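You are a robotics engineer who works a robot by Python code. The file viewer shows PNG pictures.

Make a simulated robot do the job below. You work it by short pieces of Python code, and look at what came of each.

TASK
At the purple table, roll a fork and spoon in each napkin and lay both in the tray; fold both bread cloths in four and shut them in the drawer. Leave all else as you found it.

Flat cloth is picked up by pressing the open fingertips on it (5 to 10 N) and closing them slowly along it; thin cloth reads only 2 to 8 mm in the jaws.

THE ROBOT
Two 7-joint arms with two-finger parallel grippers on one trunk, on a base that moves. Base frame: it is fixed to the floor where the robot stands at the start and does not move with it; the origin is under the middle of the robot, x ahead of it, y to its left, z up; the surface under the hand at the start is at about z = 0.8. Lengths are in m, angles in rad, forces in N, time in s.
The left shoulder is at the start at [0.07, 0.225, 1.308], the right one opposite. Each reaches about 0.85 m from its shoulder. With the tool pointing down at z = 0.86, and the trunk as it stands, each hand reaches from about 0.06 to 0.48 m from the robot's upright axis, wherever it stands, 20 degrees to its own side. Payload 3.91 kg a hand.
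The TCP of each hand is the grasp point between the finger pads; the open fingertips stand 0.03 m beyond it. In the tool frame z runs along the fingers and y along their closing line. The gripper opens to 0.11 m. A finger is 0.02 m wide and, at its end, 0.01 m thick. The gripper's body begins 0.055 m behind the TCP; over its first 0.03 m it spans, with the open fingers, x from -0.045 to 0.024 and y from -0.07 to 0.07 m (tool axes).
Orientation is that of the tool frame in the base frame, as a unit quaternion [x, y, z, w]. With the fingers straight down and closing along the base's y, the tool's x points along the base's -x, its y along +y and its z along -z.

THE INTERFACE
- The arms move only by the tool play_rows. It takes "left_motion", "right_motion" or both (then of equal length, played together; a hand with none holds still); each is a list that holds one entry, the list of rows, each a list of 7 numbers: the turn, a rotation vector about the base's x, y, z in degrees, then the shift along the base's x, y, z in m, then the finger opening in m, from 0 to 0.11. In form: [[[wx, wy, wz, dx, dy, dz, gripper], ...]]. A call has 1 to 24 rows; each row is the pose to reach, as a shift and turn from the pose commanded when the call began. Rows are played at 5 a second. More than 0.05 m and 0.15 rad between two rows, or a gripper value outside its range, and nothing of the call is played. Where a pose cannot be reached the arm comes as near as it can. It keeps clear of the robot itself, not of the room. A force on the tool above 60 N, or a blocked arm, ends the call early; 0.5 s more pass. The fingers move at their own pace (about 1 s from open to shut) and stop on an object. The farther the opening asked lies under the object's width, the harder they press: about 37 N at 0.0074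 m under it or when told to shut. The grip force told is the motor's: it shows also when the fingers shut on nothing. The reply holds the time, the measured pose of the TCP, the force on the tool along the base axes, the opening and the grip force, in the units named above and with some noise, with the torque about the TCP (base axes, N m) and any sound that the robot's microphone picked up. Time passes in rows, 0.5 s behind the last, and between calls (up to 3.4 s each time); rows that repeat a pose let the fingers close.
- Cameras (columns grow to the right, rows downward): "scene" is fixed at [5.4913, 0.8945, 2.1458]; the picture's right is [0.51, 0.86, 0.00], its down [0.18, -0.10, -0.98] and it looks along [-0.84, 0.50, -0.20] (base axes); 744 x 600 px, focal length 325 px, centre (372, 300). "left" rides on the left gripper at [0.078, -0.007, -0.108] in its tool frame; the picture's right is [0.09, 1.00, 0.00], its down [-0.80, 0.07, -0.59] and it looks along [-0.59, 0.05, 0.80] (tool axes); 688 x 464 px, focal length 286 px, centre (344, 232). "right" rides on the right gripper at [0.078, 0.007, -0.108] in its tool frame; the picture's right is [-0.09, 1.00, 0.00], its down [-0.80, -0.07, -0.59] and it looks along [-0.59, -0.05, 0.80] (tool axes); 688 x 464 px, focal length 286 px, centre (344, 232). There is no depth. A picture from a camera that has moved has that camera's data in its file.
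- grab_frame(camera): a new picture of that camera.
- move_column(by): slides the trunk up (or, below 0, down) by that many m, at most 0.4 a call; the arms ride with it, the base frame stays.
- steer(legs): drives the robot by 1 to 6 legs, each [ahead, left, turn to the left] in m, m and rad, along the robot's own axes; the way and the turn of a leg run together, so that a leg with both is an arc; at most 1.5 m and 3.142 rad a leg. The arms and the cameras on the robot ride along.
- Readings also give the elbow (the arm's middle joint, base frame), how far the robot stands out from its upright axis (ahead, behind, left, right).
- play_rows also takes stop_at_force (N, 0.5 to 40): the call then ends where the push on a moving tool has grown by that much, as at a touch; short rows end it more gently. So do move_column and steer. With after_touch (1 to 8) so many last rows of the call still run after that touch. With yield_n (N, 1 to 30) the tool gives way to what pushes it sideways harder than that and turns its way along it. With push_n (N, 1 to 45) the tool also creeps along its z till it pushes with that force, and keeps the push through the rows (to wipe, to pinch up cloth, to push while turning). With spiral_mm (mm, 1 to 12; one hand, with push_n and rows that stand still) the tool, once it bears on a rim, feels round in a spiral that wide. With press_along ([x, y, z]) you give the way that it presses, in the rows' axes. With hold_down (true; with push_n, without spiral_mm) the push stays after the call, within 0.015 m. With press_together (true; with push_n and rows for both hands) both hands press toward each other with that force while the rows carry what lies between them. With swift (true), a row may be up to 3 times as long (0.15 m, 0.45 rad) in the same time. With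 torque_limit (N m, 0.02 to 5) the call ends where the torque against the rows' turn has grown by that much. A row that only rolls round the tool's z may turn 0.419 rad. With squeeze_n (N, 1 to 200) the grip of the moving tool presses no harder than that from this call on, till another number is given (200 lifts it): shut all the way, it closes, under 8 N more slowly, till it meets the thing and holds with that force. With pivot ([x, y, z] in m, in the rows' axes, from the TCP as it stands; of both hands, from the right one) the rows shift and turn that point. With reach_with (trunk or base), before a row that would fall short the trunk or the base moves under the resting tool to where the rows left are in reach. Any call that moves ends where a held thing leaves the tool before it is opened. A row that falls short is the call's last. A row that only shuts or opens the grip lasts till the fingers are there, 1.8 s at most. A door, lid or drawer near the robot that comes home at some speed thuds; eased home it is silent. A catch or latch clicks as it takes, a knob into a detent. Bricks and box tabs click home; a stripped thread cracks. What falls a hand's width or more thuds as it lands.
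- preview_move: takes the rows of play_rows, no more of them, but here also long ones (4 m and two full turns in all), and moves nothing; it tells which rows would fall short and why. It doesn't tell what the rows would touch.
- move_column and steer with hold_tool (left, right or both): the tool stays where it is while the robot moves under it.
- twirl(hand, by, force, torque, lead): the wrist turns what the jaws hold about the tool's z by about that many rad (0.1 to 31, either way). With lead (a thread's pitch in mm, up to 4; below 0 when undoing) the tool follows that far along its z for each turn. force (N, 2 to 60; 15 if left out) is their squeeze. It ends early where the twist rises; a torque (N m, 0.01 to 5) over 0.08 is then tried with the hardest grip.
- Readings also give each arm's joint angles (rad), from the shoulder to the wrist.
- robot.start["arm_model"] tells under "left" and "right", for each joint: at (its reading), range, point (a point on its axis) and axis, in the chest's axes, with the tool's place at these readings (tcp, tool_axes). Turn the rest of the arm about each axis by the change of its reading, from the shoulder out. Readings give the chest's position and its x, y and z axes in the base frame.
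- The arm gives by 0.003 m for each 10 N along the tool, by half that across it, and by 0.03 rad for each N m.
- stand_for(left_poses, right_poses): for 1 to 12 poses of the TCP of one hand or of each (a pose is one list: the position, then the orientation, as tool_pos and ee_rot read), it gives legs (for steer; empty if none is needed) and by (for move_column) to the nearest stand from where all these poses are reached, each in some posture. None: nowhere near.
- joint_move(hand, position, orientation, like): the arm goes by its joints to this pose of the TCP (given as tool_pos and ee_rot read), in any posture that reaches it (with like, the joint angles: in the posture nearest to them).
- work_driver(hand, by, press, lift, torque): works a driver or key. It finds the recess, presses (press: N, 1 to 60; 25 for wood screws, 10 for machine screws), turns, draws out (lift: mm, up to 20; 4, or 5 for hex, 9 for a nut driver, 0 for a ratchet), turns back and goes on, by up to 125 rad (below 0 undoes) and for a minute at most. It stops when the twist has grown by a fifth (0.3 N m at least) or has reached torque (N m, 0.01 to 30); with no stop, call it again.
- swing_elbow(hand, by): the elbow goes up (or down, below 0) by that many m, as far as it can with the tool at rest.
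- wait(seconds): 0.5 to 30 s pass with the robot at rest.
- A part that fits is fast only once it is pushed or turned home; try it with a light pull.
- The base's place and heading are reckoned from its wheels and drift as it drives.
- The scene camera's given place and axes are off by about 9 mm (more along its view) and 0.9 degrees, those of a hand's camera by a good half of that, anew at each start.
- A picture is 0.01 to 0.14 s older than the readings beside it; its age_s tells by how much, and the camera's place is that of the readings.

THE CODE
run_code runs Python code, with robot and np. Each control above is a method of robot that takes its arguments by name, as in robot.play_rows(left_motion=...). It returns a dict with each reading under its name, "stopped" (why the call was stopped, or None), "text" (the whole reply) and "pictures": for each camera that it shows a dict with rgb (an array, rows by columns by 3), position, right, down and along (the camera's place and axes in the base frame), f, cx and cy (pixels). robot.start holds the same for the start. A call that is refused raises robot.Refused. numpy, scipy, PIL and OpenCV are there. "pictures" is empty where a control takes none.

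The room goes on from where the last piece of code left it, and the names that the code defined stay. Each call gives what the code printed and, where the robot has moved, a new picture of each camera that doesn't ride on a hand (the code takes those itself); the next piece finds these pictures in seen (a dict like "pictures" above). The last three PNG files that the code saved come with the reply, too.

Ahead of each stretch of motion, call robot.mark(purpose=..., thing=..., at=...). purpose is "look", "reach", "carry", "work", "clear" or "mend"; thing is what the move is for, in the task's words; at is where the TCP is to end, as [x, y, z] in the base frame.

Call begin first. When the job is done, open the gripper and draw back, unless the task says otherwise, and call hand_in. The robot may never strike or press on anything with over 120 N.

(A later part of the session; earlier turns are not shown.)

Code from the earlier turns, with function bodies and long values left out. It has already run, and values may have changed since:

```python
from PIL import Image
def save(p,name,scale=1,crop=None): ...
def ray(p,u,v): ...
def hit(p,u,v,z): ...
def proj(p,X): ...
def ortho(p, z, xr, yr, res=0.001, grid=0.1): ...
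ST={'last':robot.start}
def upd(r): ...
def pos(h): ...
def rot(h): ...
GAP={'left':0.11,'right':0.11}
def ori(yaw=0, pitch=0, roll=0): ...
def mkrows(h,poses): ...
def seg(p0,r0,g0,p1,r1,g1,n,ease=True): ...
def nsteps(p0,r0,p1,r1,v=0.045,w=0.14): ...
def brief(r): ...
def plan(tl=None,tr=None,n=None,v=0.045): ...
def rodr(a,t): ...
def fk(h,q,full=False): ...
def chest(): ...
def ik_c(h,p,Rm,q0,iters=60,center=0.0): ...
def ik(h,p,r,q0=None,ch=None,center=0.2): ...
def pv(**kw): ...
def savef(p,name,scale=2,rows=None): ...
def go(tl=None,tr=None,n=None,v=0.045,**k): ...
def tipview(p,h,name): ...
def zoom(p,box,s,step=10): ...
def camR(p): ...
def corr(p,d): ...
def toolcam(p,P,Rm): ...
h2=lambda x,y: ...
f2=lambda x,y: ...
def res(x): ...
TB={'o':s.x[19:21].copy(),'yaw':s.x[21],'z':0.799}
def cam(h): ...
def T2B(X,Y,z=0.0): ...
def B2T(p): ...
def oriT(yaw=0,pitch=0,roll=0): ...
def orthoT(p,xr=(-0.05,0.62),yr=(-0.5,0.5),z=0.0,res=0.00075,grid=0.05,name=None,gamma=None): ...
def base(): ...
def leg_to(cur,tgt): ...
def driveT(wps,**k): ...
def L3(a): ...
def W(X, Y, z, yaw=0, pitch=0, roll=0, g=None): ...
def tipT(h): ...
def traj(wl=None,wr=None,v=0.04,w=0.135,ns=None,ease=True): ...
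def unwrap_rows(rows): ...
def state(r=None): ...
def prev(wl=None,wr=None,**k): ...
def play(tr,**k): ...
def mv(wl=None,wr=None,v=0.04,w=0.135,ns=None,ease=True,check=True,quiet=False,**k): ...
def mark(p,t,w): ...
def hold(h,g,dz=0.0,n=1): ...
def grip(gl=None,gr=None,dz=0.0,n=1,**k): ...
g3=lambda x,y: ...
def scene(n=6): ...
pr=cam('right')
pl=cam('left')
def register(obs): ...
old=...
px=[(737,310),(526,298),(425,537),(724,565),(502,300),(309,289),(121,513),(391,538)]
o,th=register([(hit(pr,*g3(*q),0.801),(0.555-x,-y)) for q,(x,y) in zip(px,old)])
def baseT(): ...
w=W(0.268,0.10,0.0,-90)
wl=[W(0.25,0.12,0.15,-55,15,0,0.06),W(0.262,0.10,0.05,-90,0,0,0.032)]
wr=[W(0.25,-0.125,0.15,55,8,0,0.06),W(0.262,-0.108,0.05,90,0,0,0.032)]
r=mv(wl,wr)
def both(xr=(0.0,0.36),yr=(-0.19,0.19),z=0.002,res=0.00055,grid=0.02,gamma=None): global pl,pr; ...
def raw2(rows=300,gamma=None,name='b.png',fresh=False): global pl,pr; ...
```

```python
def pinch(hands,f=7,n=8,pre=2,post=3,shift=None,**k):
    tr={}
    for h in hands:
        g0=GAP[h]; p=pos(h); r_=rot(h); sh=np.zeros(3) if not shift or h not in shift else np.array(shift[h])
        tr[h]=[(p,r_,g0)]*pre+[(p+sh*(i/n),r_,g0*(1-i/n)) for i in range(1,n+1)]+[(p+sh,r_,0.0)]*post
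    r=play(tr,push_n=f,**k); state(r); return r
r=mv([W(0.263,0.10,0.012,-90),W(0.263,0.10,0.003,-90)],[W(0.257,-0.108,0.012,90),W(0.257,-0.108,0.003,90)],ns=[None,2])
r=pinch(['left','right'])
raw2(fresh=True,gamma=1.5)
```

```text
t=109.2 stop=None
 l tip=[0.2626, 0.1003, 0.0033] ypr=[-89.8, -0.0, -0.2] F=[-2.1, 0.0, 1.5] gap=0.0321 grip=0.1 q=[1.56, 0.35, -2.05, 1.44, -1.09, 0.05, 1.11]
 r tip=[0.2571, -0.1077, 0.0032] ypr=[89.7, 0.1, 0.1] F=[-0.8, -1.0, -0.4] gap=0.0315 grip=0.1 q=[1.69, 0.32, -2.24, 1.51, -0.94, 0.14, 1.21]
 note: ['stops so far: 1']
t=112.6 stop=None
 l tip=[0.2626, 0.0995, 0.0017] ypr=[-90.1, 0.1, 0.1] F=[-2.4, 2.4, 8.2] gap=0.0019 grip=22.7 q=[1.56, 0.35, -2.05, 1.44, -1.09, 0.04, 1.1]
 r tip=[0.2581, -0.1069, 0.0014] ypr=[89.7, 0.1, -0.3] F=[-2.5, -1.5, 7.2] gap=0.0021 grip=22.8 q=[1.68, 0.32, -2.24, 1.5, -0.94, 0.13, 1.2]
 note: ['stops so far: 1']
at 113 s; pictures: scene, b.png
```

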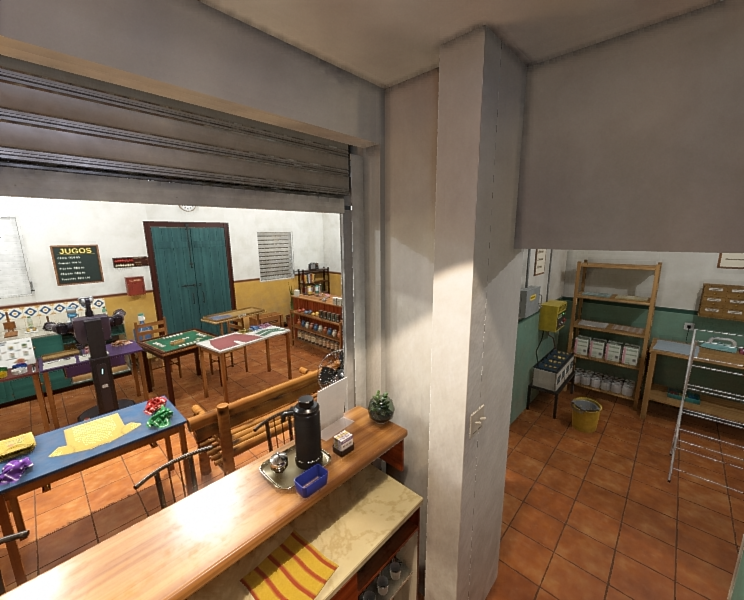

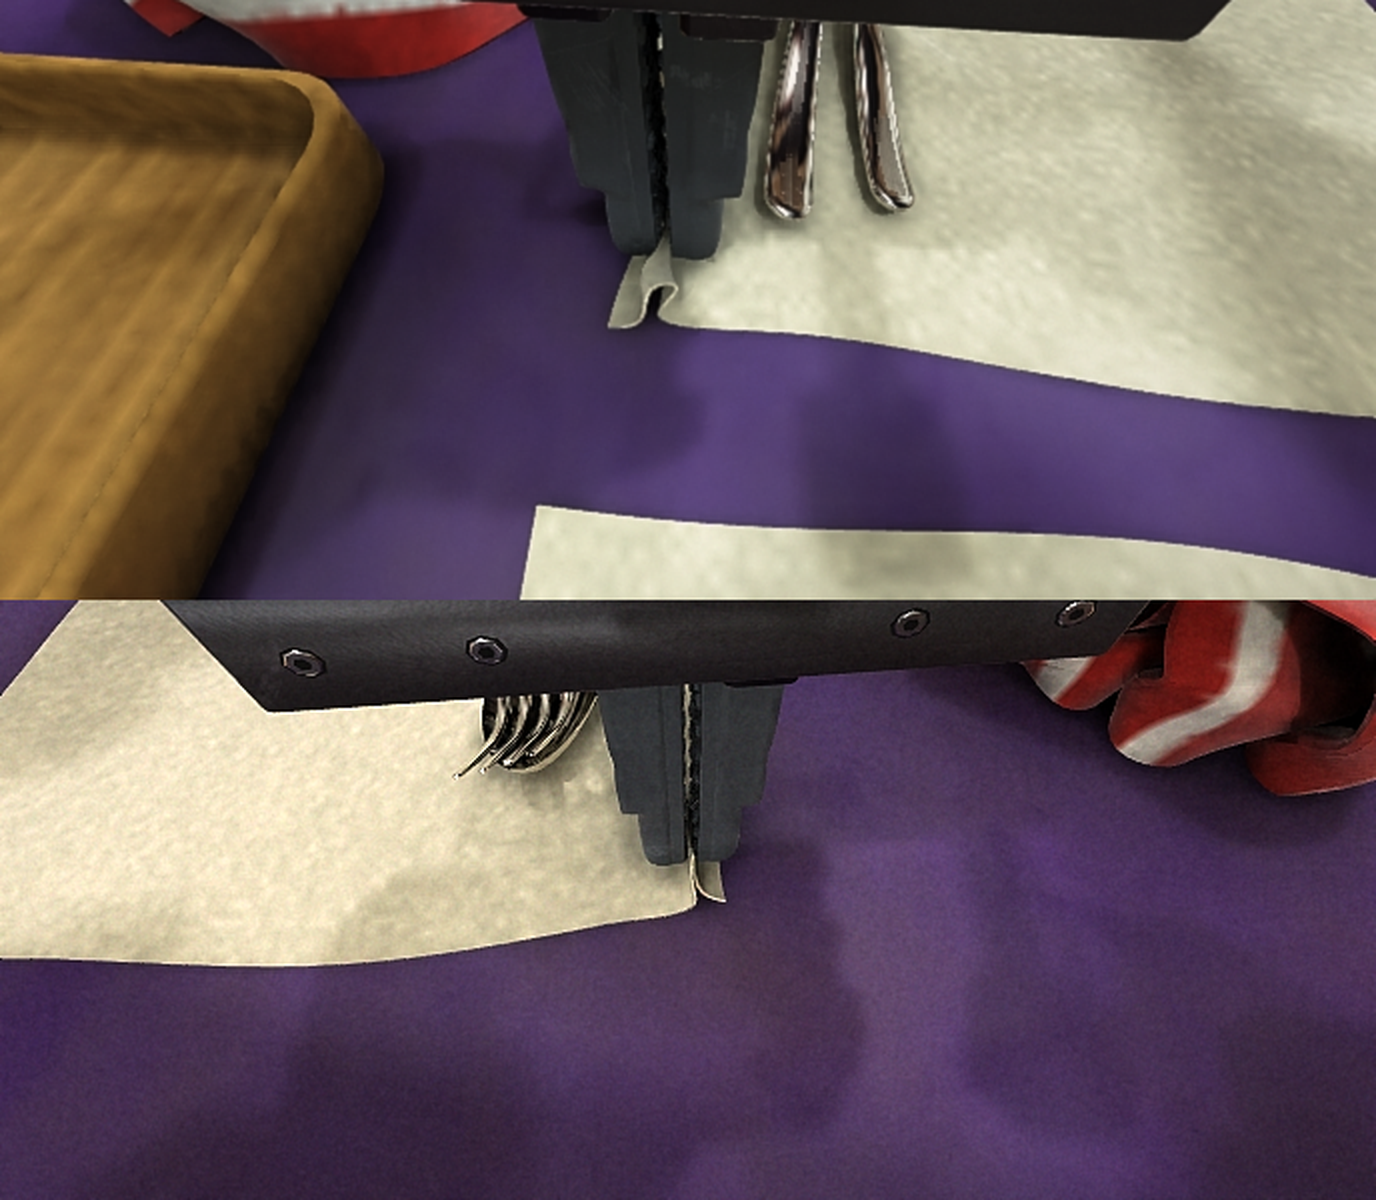

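```python
def WL(X,Y,z,t=0,g=None,dy=0): return W(X,Y,z,-90+dy,0,t,g)
def WR(X,Y,z,t=0,g=None,dy=0): return W(X,Y,z,90+dy,0,-t,g)
def two(path,yl,yr,dl=0,dr=0,**k):
    return mv([WL(p[0]+dl,yl,*p[1:]) for p in path],[WR(p[0]+dr,yr,*p[1:]) for p in path],**k)
mark('work','napkin',WL(0.17,0.10,0.02))
r=two([(0.257,0.02,5),(0.24,0.038,18),(0.21,0.042,30)],0.10,-0.107,v=0.015,w=0.08)
raw2(fresh=True,gamma=1.5)
```

```text
t=114.7 stop=None
 l tip=[0.2099, 0.1001, 0.0394] ypr=[-90.0, 0.3, 29.7] F=[-1.1, 1.4, 0.7] gap=0.0019 grip=22.8 q=[1.62, 0.51, -2.13, 2.06, -1.01, -0.73, 1.46]
 r tip=[0.2095, -0.1073, 0.0392] ypr=[90.3, 0.1, -29.5] F=[-1.7, -1.8, -0.2] gap=0.0021 grip=22.8 q=[1.67, 0.5, -2.2, 2.08, -0.96, -0.7, 1.46]
 note: ['stops so far: 1']
at 115 s; pictures: scene, b.png
```

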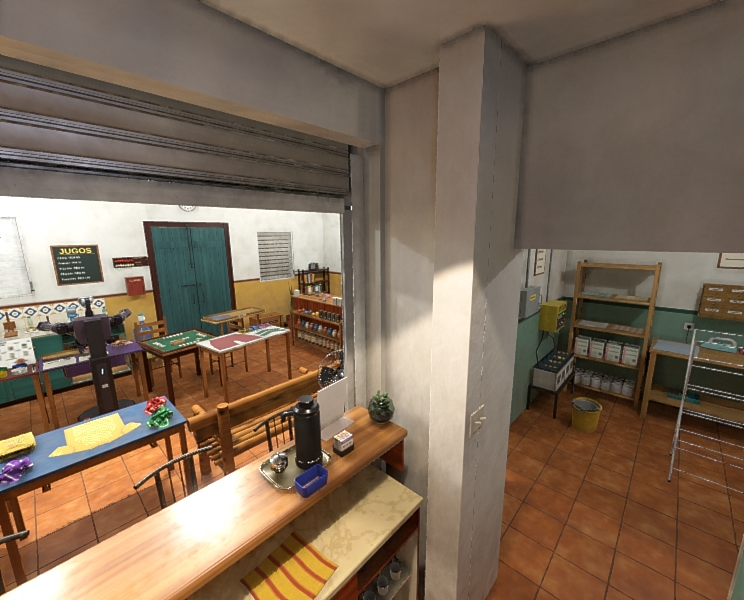

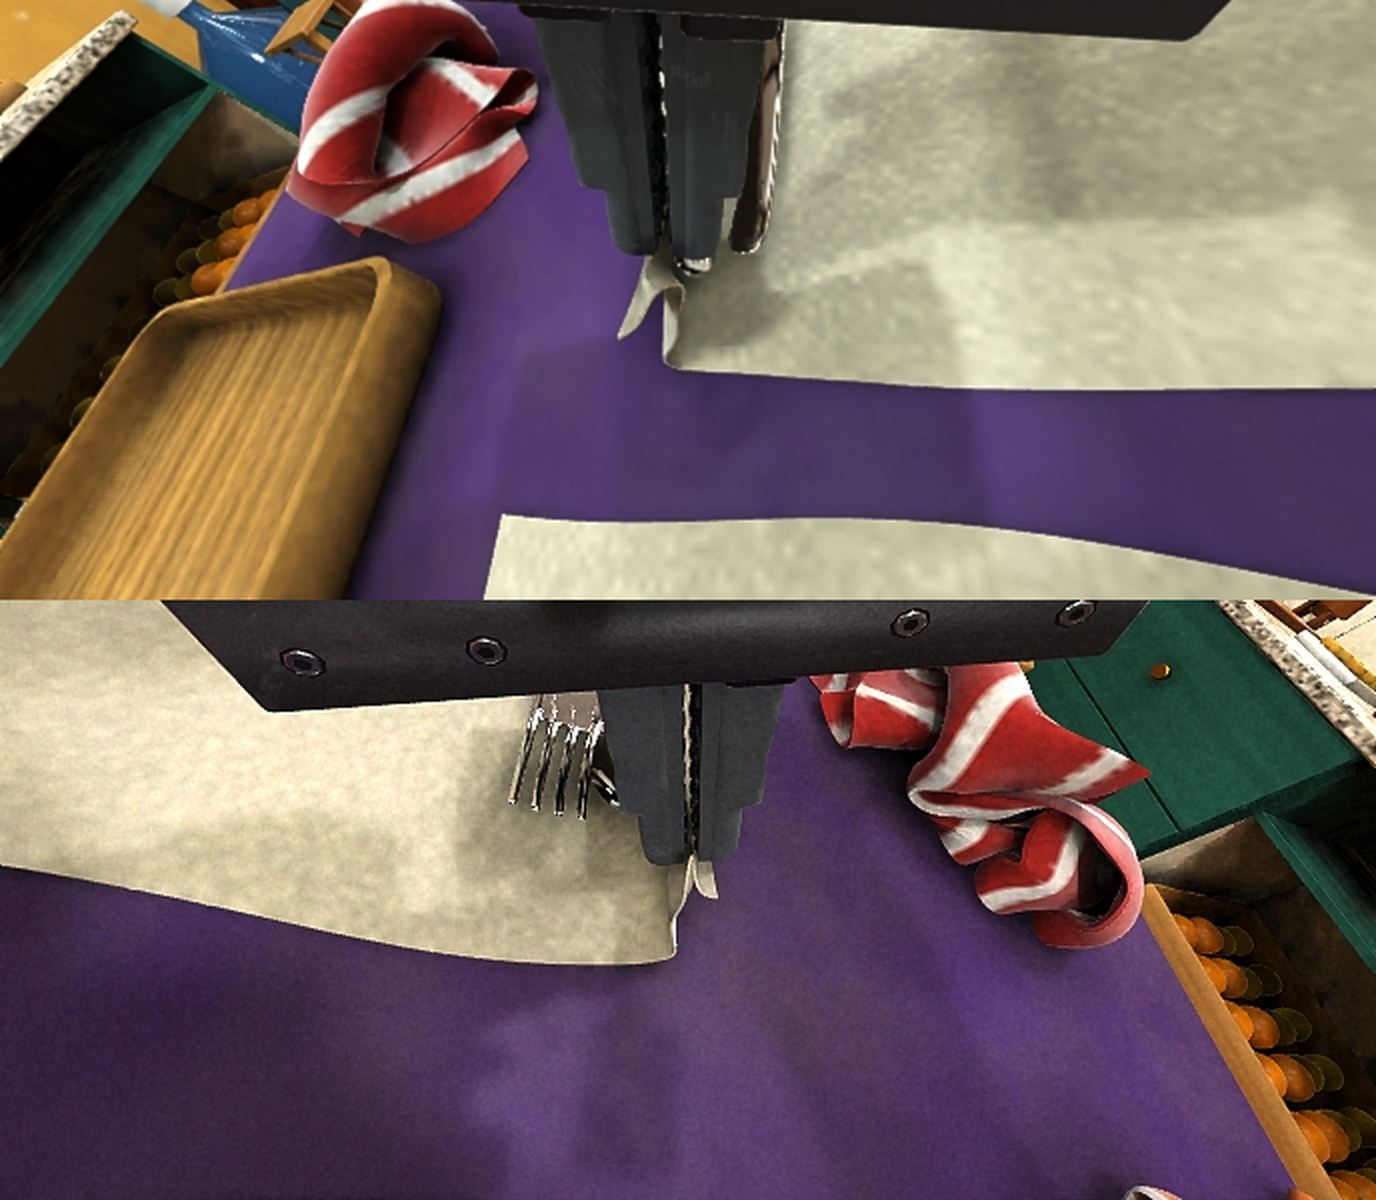

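```python
def P2(p,x,y,z=0.002,rows=300):
    # x,y in the raw2 picture (left on top, right below)
    if y>=2*rows: y-=2*rows
    return np.round(B2T(hit(p,(1376-x)/2-0.5,(2*rows-y)/2-0.5,TB['z']+z)),4)
def PY(p,x,y,Y,rows=300):
    if y>=2*rows: y-=2*rows
    o=B2T(p['position']); d=B2T(p['position']+ray(p,(1376-x)/2-0.5,(2*rows-y)/2-0.5))-o
    return np.round(o+d*(Y-o[1])/d[1],4)
print('fold L',P2(pl,668,366),'spoon end',P2(pl,692,270,0.004),'fork end',P2(pl,747,250,0.004))
print('fold R',P2(pr,672,958),'tines',P2(pr,513,803,0.018),P2(pr,583,819,0.018),'fork base',P2(pr,570,722,0.006))
both((-0.02,0.32),(-0.16,0.16),res=0.00047)
```

```text
fold L [0.231  0.1231 0.002 ] spoon end [0.2247 0.0961 0.004 ] fork end [0.2066 0.0925 0.004 ]
fold R [ 0.2223 -0.1314  0.002 ] tines [ 0.1659 -0.0972  0.018 ] [ 0.1866 -0.0983  0.018 ] fork base [ 0.1853 -0.0535  0.006 ]
at 115 s; pictures: a.png
```

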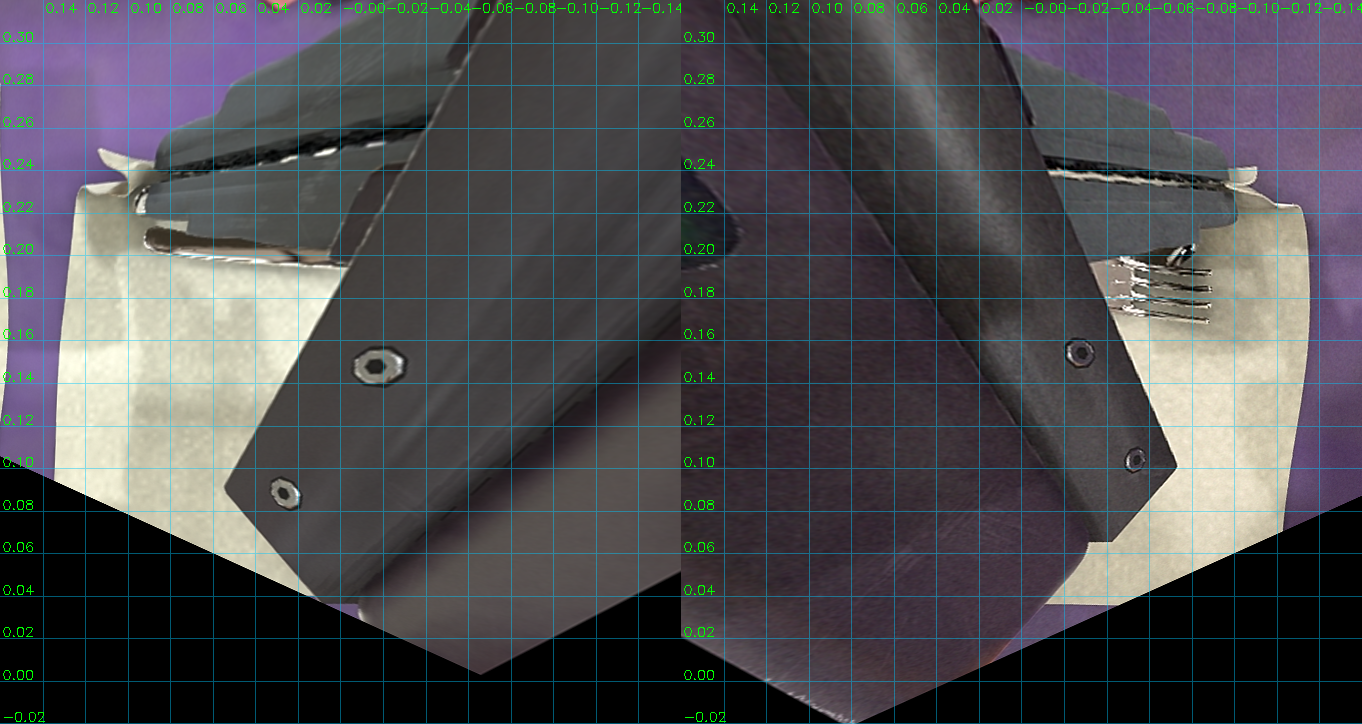

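```python
r=two([(0.19,0.04,34),(0.168,0.033,38)],0.10,-0.108,dl=0.004,v=0.012,w=0.08)
raw2(fresh=True,gamma=1.5)
```

```text
t=116.1 stop=None
 l tip=[0.1719, 0.1, 0.033] ypr=[-89.7, 0.2, 38.3] F=[-3.3, 2.1, 1.0] gap=0.0019 grip=22.8 q=[1.51, 0.44, -2.17, 2.15, -1.14, -1.04, 1.7]
 r tip=[0.1675, -0.1085, 0.033] ypr=[89.6, 0.0, -38.1] F=[0.4, -0.7, 0.0] gap=0.0021 grip=22.5 q=[1.56, 0.44, -2.23, 2.18, -1.1, -1.03, 1.71]
 note: ['stops so far: 1']
at 117 s; pictures: scene, b.png
```

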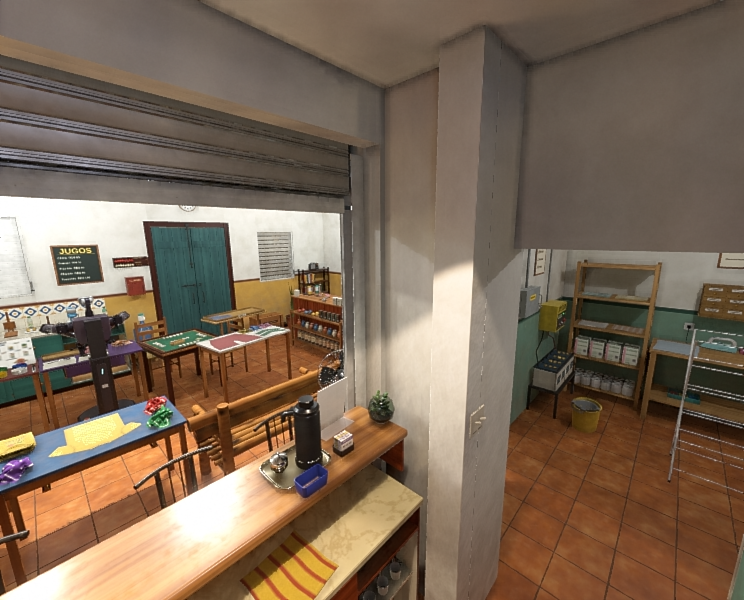

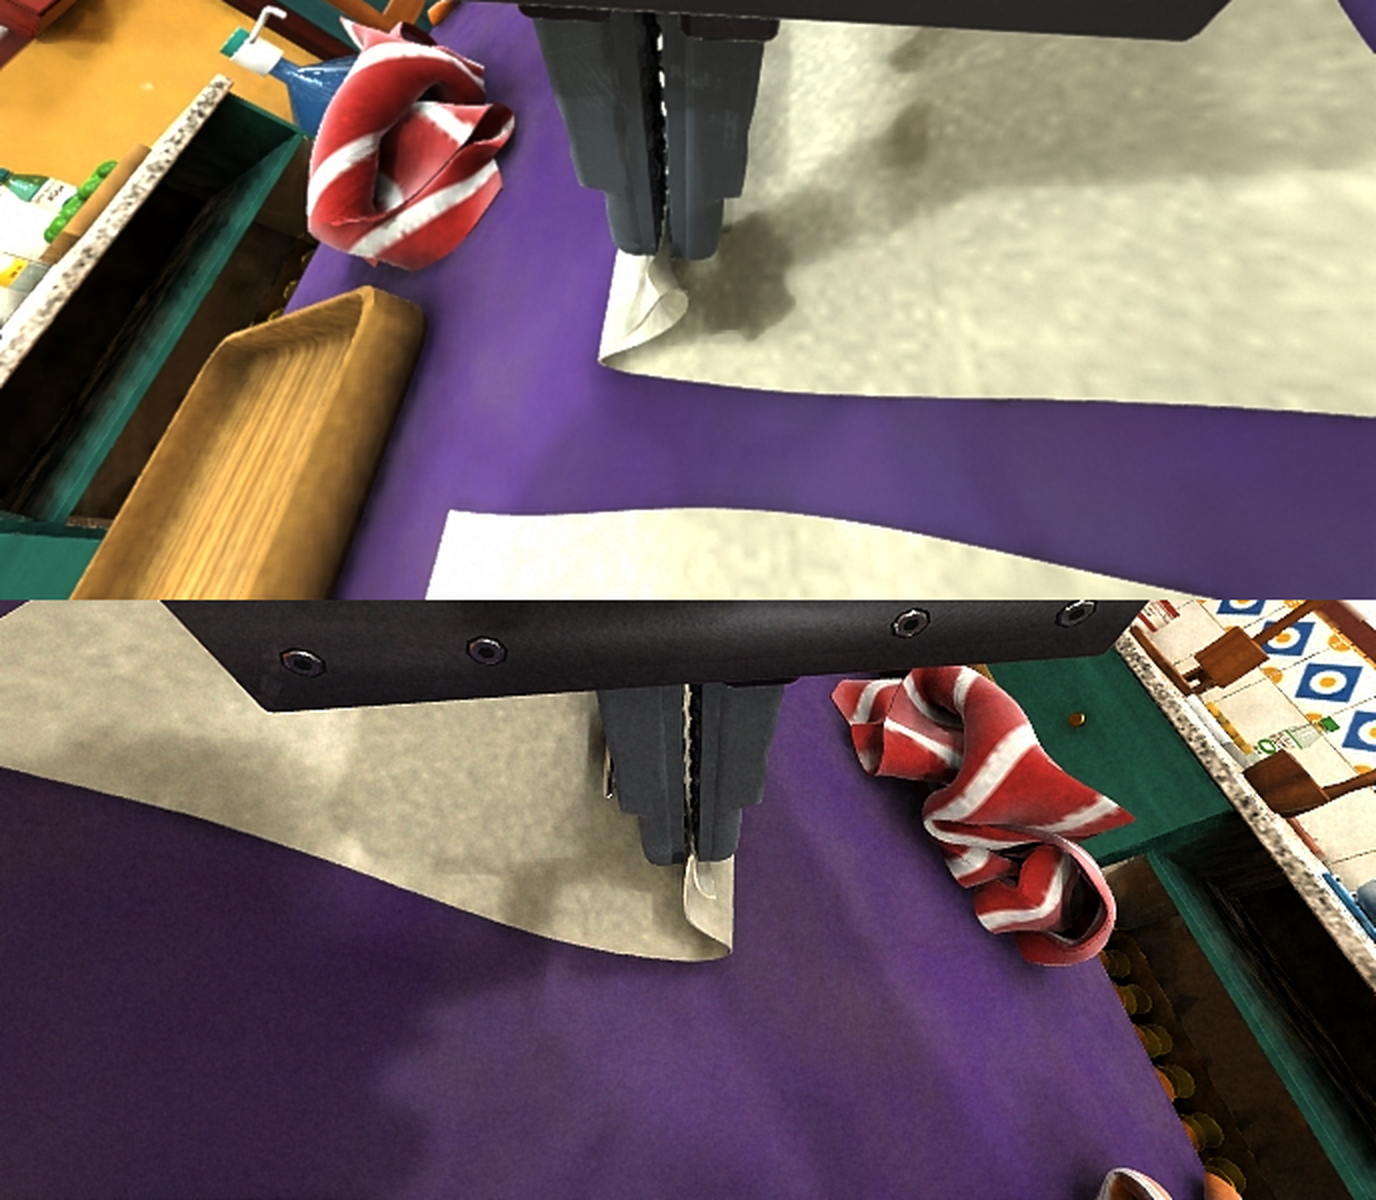

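```python
print('fold L',P2(pl,601,361),'fold R',P2(pr,731,950),'tine',P2(pr,609,796,0.018))
```

```text
fold L [0.2228 0.1203 0.002 ] fold R [ 0.2072 -0.129   0.002 ] tine [ 0.1514 -0.0951  0.018 ]
at 117 s; pictures: none, as the robot has not moved
```

```python
r=mv([WL(0.152,0.10,0.026,42),WL(0.14,0.10,0.018,42)],[WR(0.158,-0.11,0.03,42),WR(0.147,-0.111,0.022,42)],v=0.012,w=0.08,quiet=True)
r=mv([WL(0.138,0.10,0.024,42,0.03)],[WR(0.145,-0.111,0.028,42,0.03)],ns=[4],ease=False,quiet=True)
raw2(fresh=True,gamma=1.5,name='c.png')
mark('reach','napkin',WL(0.05,0.10,0.003))
r=mv([WL(0.11,0.10,0.055,35),WL(0.06,0.10,0.12,0,0.036)],[WR(0.115,-0.11,0.058,35),WR(0.06,-0.10,0.12,0,0.036)])
both((-0.02,0.32),(-0.16,0.16),res=0.00047,gamma=1.5); raw2(gamma=1.5)
```

```text
NOT PLAYED: left hand would fall short: row 6, 7 (row 6: joint 6 at its end (1 is at the shoulder); short by 0.01 m and 0.07 rad; another posture of the arm reaches the last pose; with reach_with the robot looks for a place from which the rows are in reach)
Traceback (most recent call last):
  File "code42", line 6, in <module>
    r=mv([WL(0.11,0.10,0.055,35),WL(0.06,0.10,0.12,0,0.036)],[WR(0.115,-0.11,0.058,35),WR(0.06,-0.10,0.12,0,0.036)])
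  File "code14", line 60, in mv
    if 'every row is in reach' not in t: print('NOT PLAYED:',t); raise RuntimeError('reach')
                                                                 ^^^^^^^^^^^^^^^^^^^^^^^^^^^
RuntimeError: reach
at 121 s; pictures: scene, c.png
```

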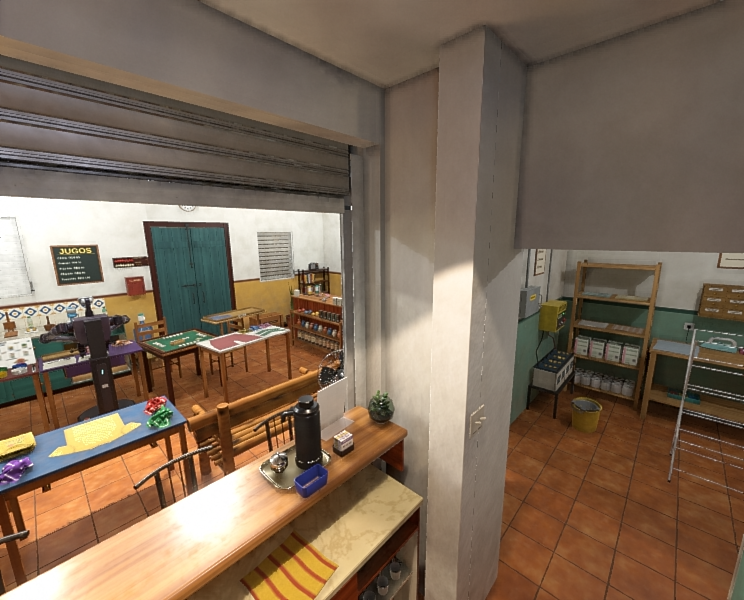

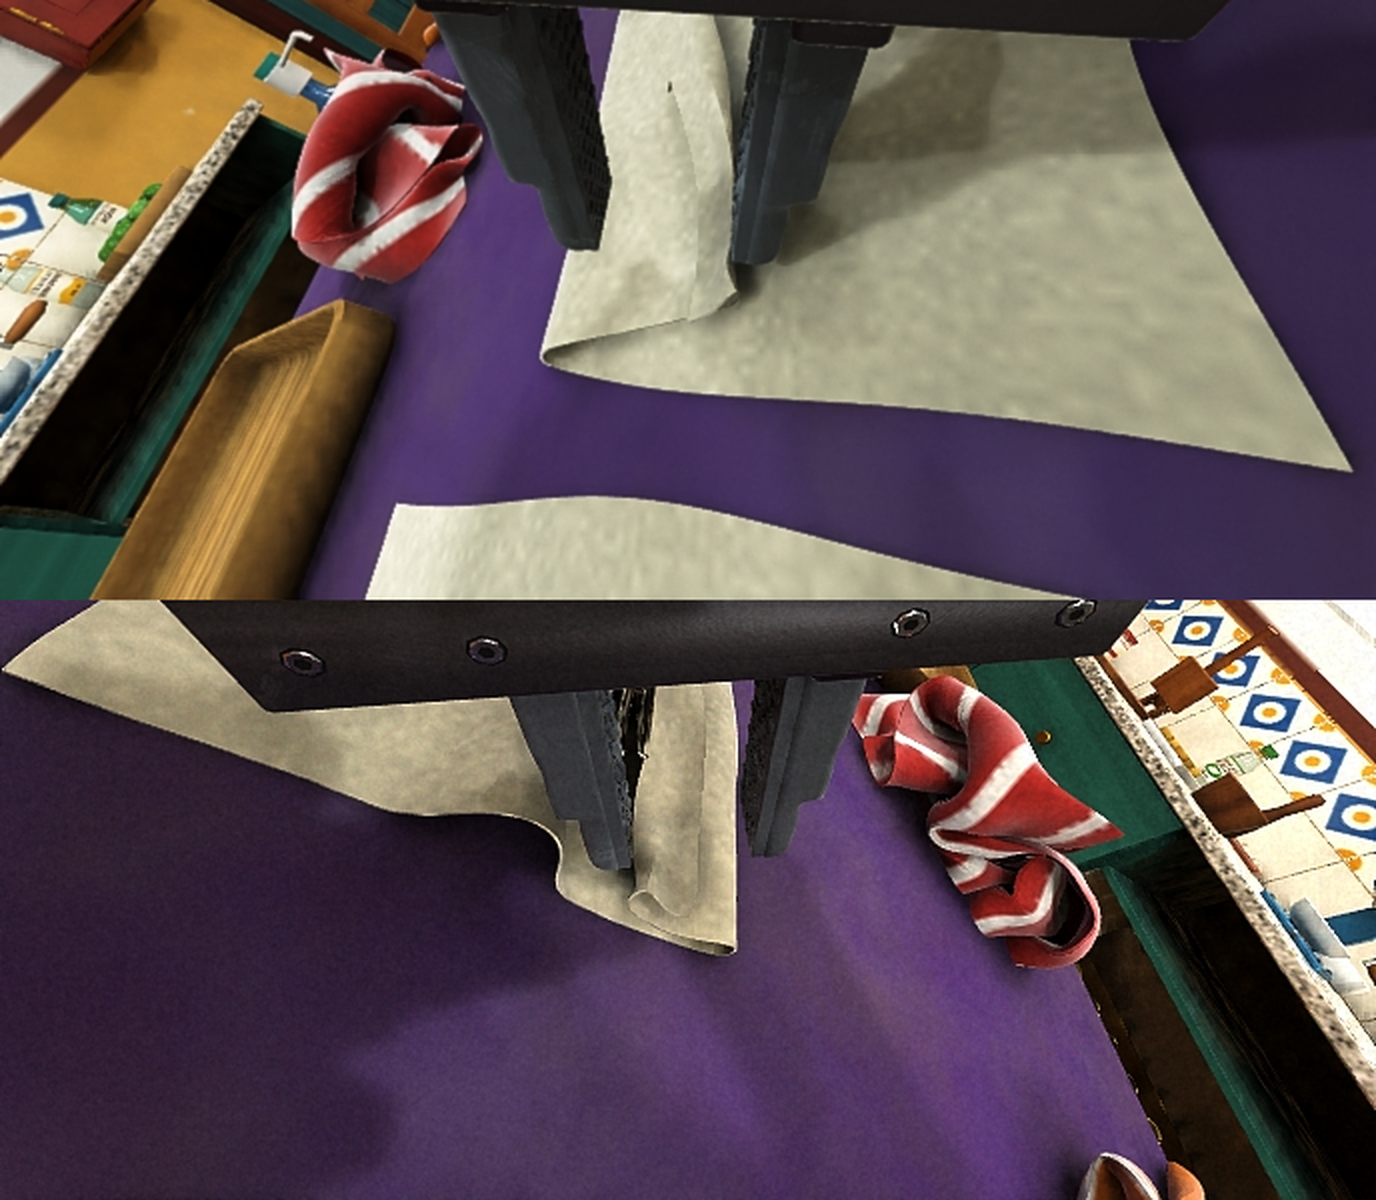

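```python
state()
wl=[WL(0.135,0.10,0.055,30),WL(0.12,0.11,0.12,0,0.036)]; wr=[WR(0.14,-0.11,0.058,30),WR(0.12,-0.11,0.12,0,0.036)]
r=mv(wl,wr)
both((-0.02,0.32),(-0.16,0.16),res=0.00047,gamma=1.5); raw2(gamma=1.5)
```

```text
t=120.8 stop=None
 l tip=[0.1374, 0.1007, 0.0229] ypr=[-89.5, -0.0, 42.0] F=[-0.2, -0.7, 1.3] gap=0.0298 grip=0.2 q=[1.12, 0.52, -1.9, 2.15, -1.49, -1.36, 1.79]
 r tip=[0.1446, -0.1121, 0.028] ypr=[89.5, -0.2, -42.0] F=[-2.9, 1.5, 0.1] gap=0.0302 grip=0.1 q=[1.4, 0.42, -2.16, 2.19, -1.35, -1.23, 1.91]
 note: ['stops so far: 1']
NOT PLAYED: left hand would fall short: row 6, 7 (row 6: joint 6 at its end (1 is at the shoulder); short by 0.011 m and 0.087 rad; another posture of the arm reaches the last pose; with reach_with the robot looks for a place from which the rows are in reach)
Traceback (most recent call last):
  File "code43", line 4, in <module>
    r=mv(wl,wr)
  File "code14", line 60, in mv
    if 'every row is in reach' not in t: print('NOT PLAYED:',t); raise RuntimeError('reach')
                                                                 ^^^^^^^^^^^^^^^^^^^^^^^^^^^
RuntimeError: reach
at 121 s; pictures: scene
```

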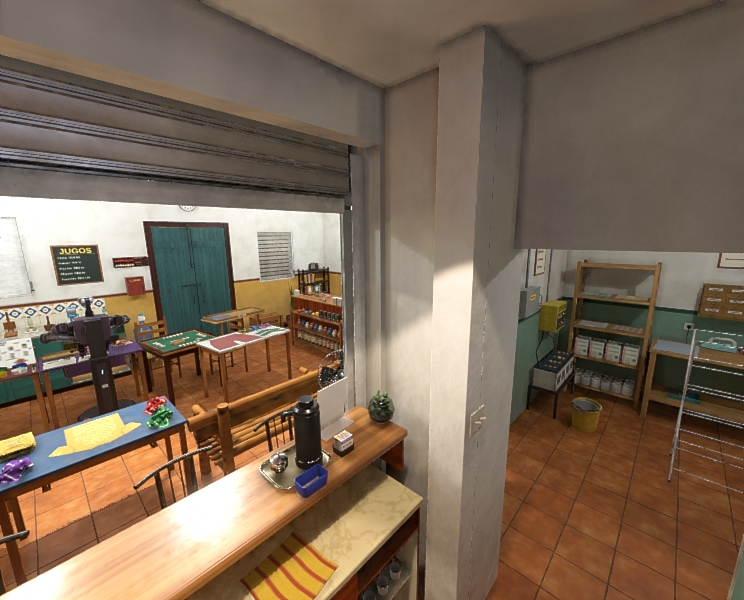

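```python
for wl in ([WL(0.137,0.10,0.035,25),WL(0.135,0.11,0.05,0,0.036),WL(0.12,0.11,0.12,0,0.036)],
           [WL(0.145,0.10,0.035,30),WL(0.15,0.11,0.06,0,0.036),WL(0.12,0.11,0.12,0,0.036)],
           [WL(0.137,0.10,0.035,25),WL(0.12,0.11,0.07,0,0.036)]):
    print(prev(wl,None))
print(ST['last']['left_elbow'],ST['last']['right_elbow'],ST['last']['chest position'])
```

```text
(9, 'every row is in reach')
(9, 'every row is in reach')
(7, 'every row is in reach')
[0.903, -0.423, 1.118] [0.674, 0.23, 1.18] [1.0947, 0.0068, 1.2405]
at 121 s; pictures: scene
```

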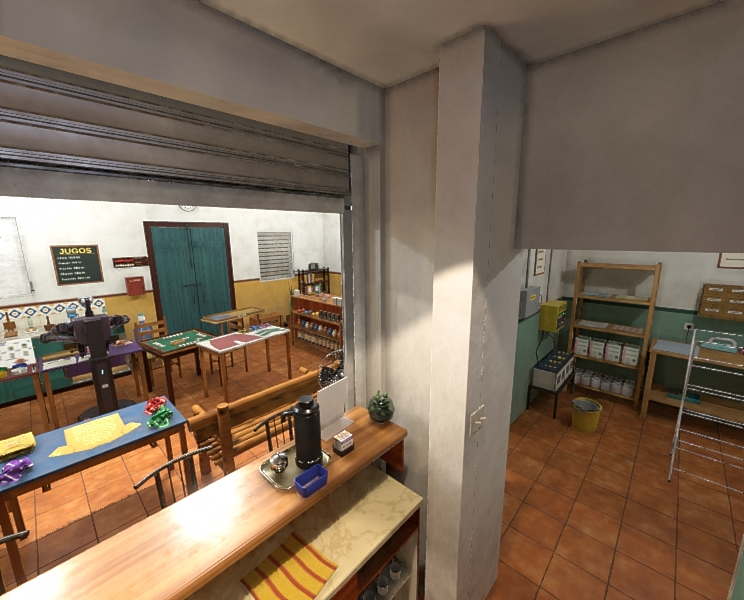

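```python
wl=[WL(0.137,0.10,0.038,27),WL(0.13,0.11,0.06,0,0.036),WL(0.10,0.11,0.10,0)]; wr=[WR(0.143,-0.11,0.045,27),WR(0.13,-0.11,0.06,0,0.036),WR(0.10,-0.11,0.10,0)]
r=mv(wl,wr)
both((-0.02,0.32),(-0.16,0.16),res=0.00047,gamma=1.5); raw2(gamma=1.5)
```

```text
t=123.0 stop=None
 l tip=[0.1004, 0.11, 0.1011] ypr=[-90.4, -0.1, 0.1] F=[-0.7, 1.4, -0.9] gap=0.0338 grip=0.0 q=[1.78, 0.6, -1.97, 2.22, -1.25, -0.03, 1.58]
 r tip=[0.1007, -0.1101, 0.0998] ypr=[90.2, 0.1, -0.2] F=[-2.0, -0.4, -1.2] gap=0.0344 grip=0.0 q=[1.77, 0.61, -1.96, 2.22, -1.25, -0.04, 1.57]
 note: ['stops so far: 1']
at 123 s; pictures: scene, a.png, b.png
```

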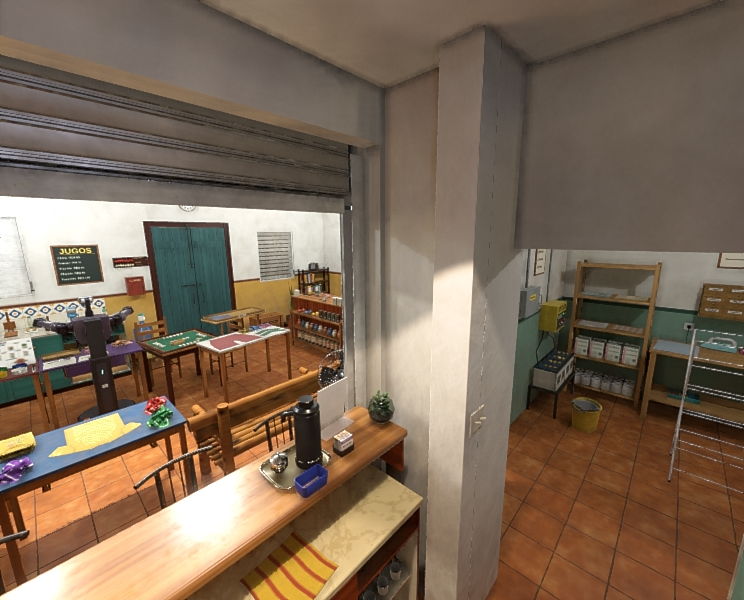

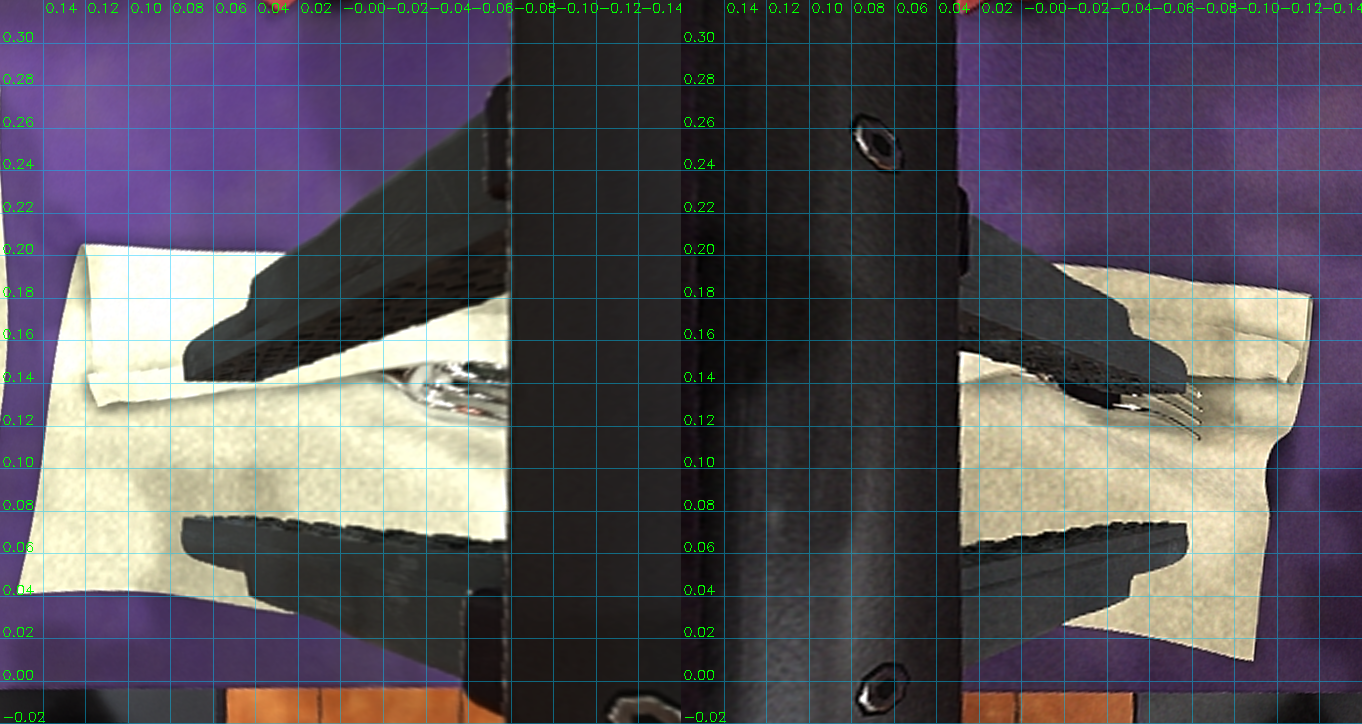

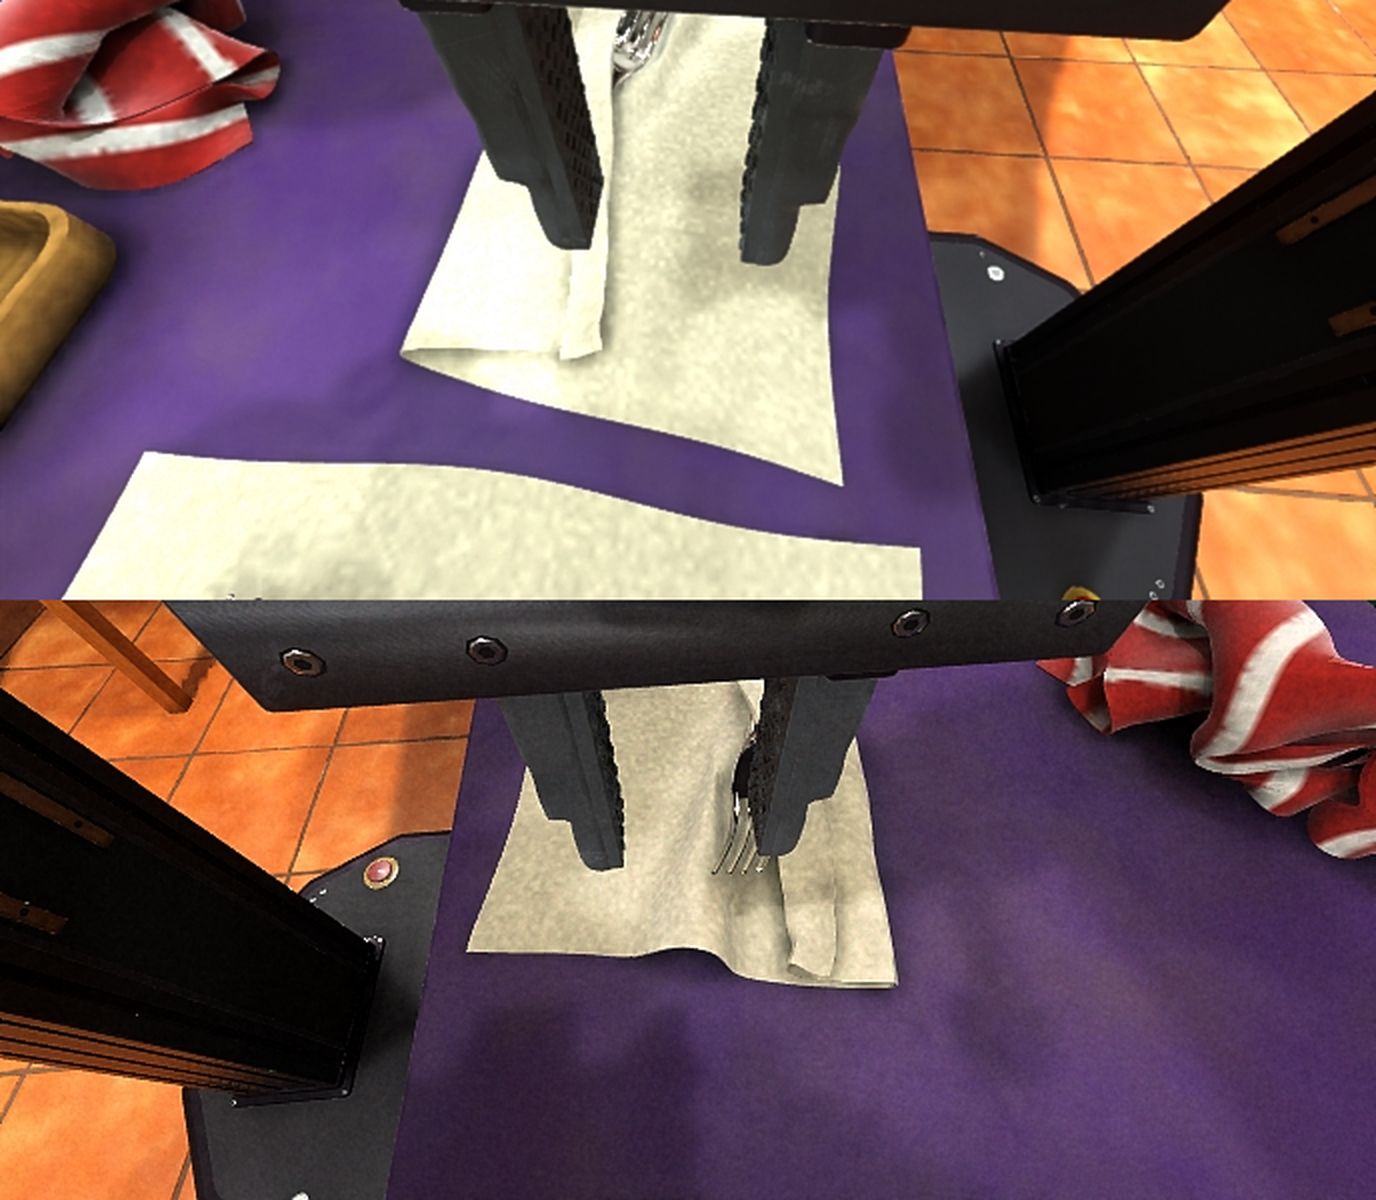

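```python
w=WR(0.156,-0.05,0.0045,0,0.088)
mark('work','fork and spoon in the napkin',w)
r=mv([WL(0.08,0.125,0.085,0),WL(0.063,0.125,0.06,0)],[WR(0.156,-0.05,0.045,0,0.088),w],ns=[5,4],squeeze_n=12)
raw2(fresh=True,gamma=1.5,name='c.png')
r=mv(None,[WR(0.169,-0.05,0.0045,0,0.04)],ns=[8],ease=False)
raw2(fresh=True,gamma=1.5)
```

```text
t=126.1 stop=None
 l tip=[0.0632, 0.1252, 0.0593] ypr=[-90.0, -0.1, 0.1] F=[-1.7, 0.7, 1.6] gap=0.0338 grip=0.1 q=[1.68, 0.63, -2.05, 2.29, -1.2, -0.2, 1.6]
 r tip=[0.1554, -0.0501, 0.0046] ypr=[90.3, 0.2, -0.0] F=[0.0, 0.3, 0.1] gap=0.0883 grip=0.0 q=[1.56, 0.33, -2.05, 1.78, -1.1, -0.11, 1.43]
 note: ['stops so far: 1']
t=128.4 stop=None
 l tip=[0.0633, 0.1253, 0.0593] ypr=[-90.0, -0.1, 0.1] F=[-1.8, 0.7, 1.6] gap=0.0338 grip=0.1 q=[1.68, 0.63, -2.05, 2.29, -1.2, -0.2, 1.6]
 r tip=[0.169, -0.0505, 0.0044] ypr=[89.7, 0.1, 0.1] F=[0.8, -0.5, -0.9] gap=0.0616 grip=0.4 q=[1.56, 0.32, -2.04, 1.74, -1.1, -0.09, 1.4]
 note: ['stops so far: 1']
at 129 s; pictures: scene, c.png, b.png
```

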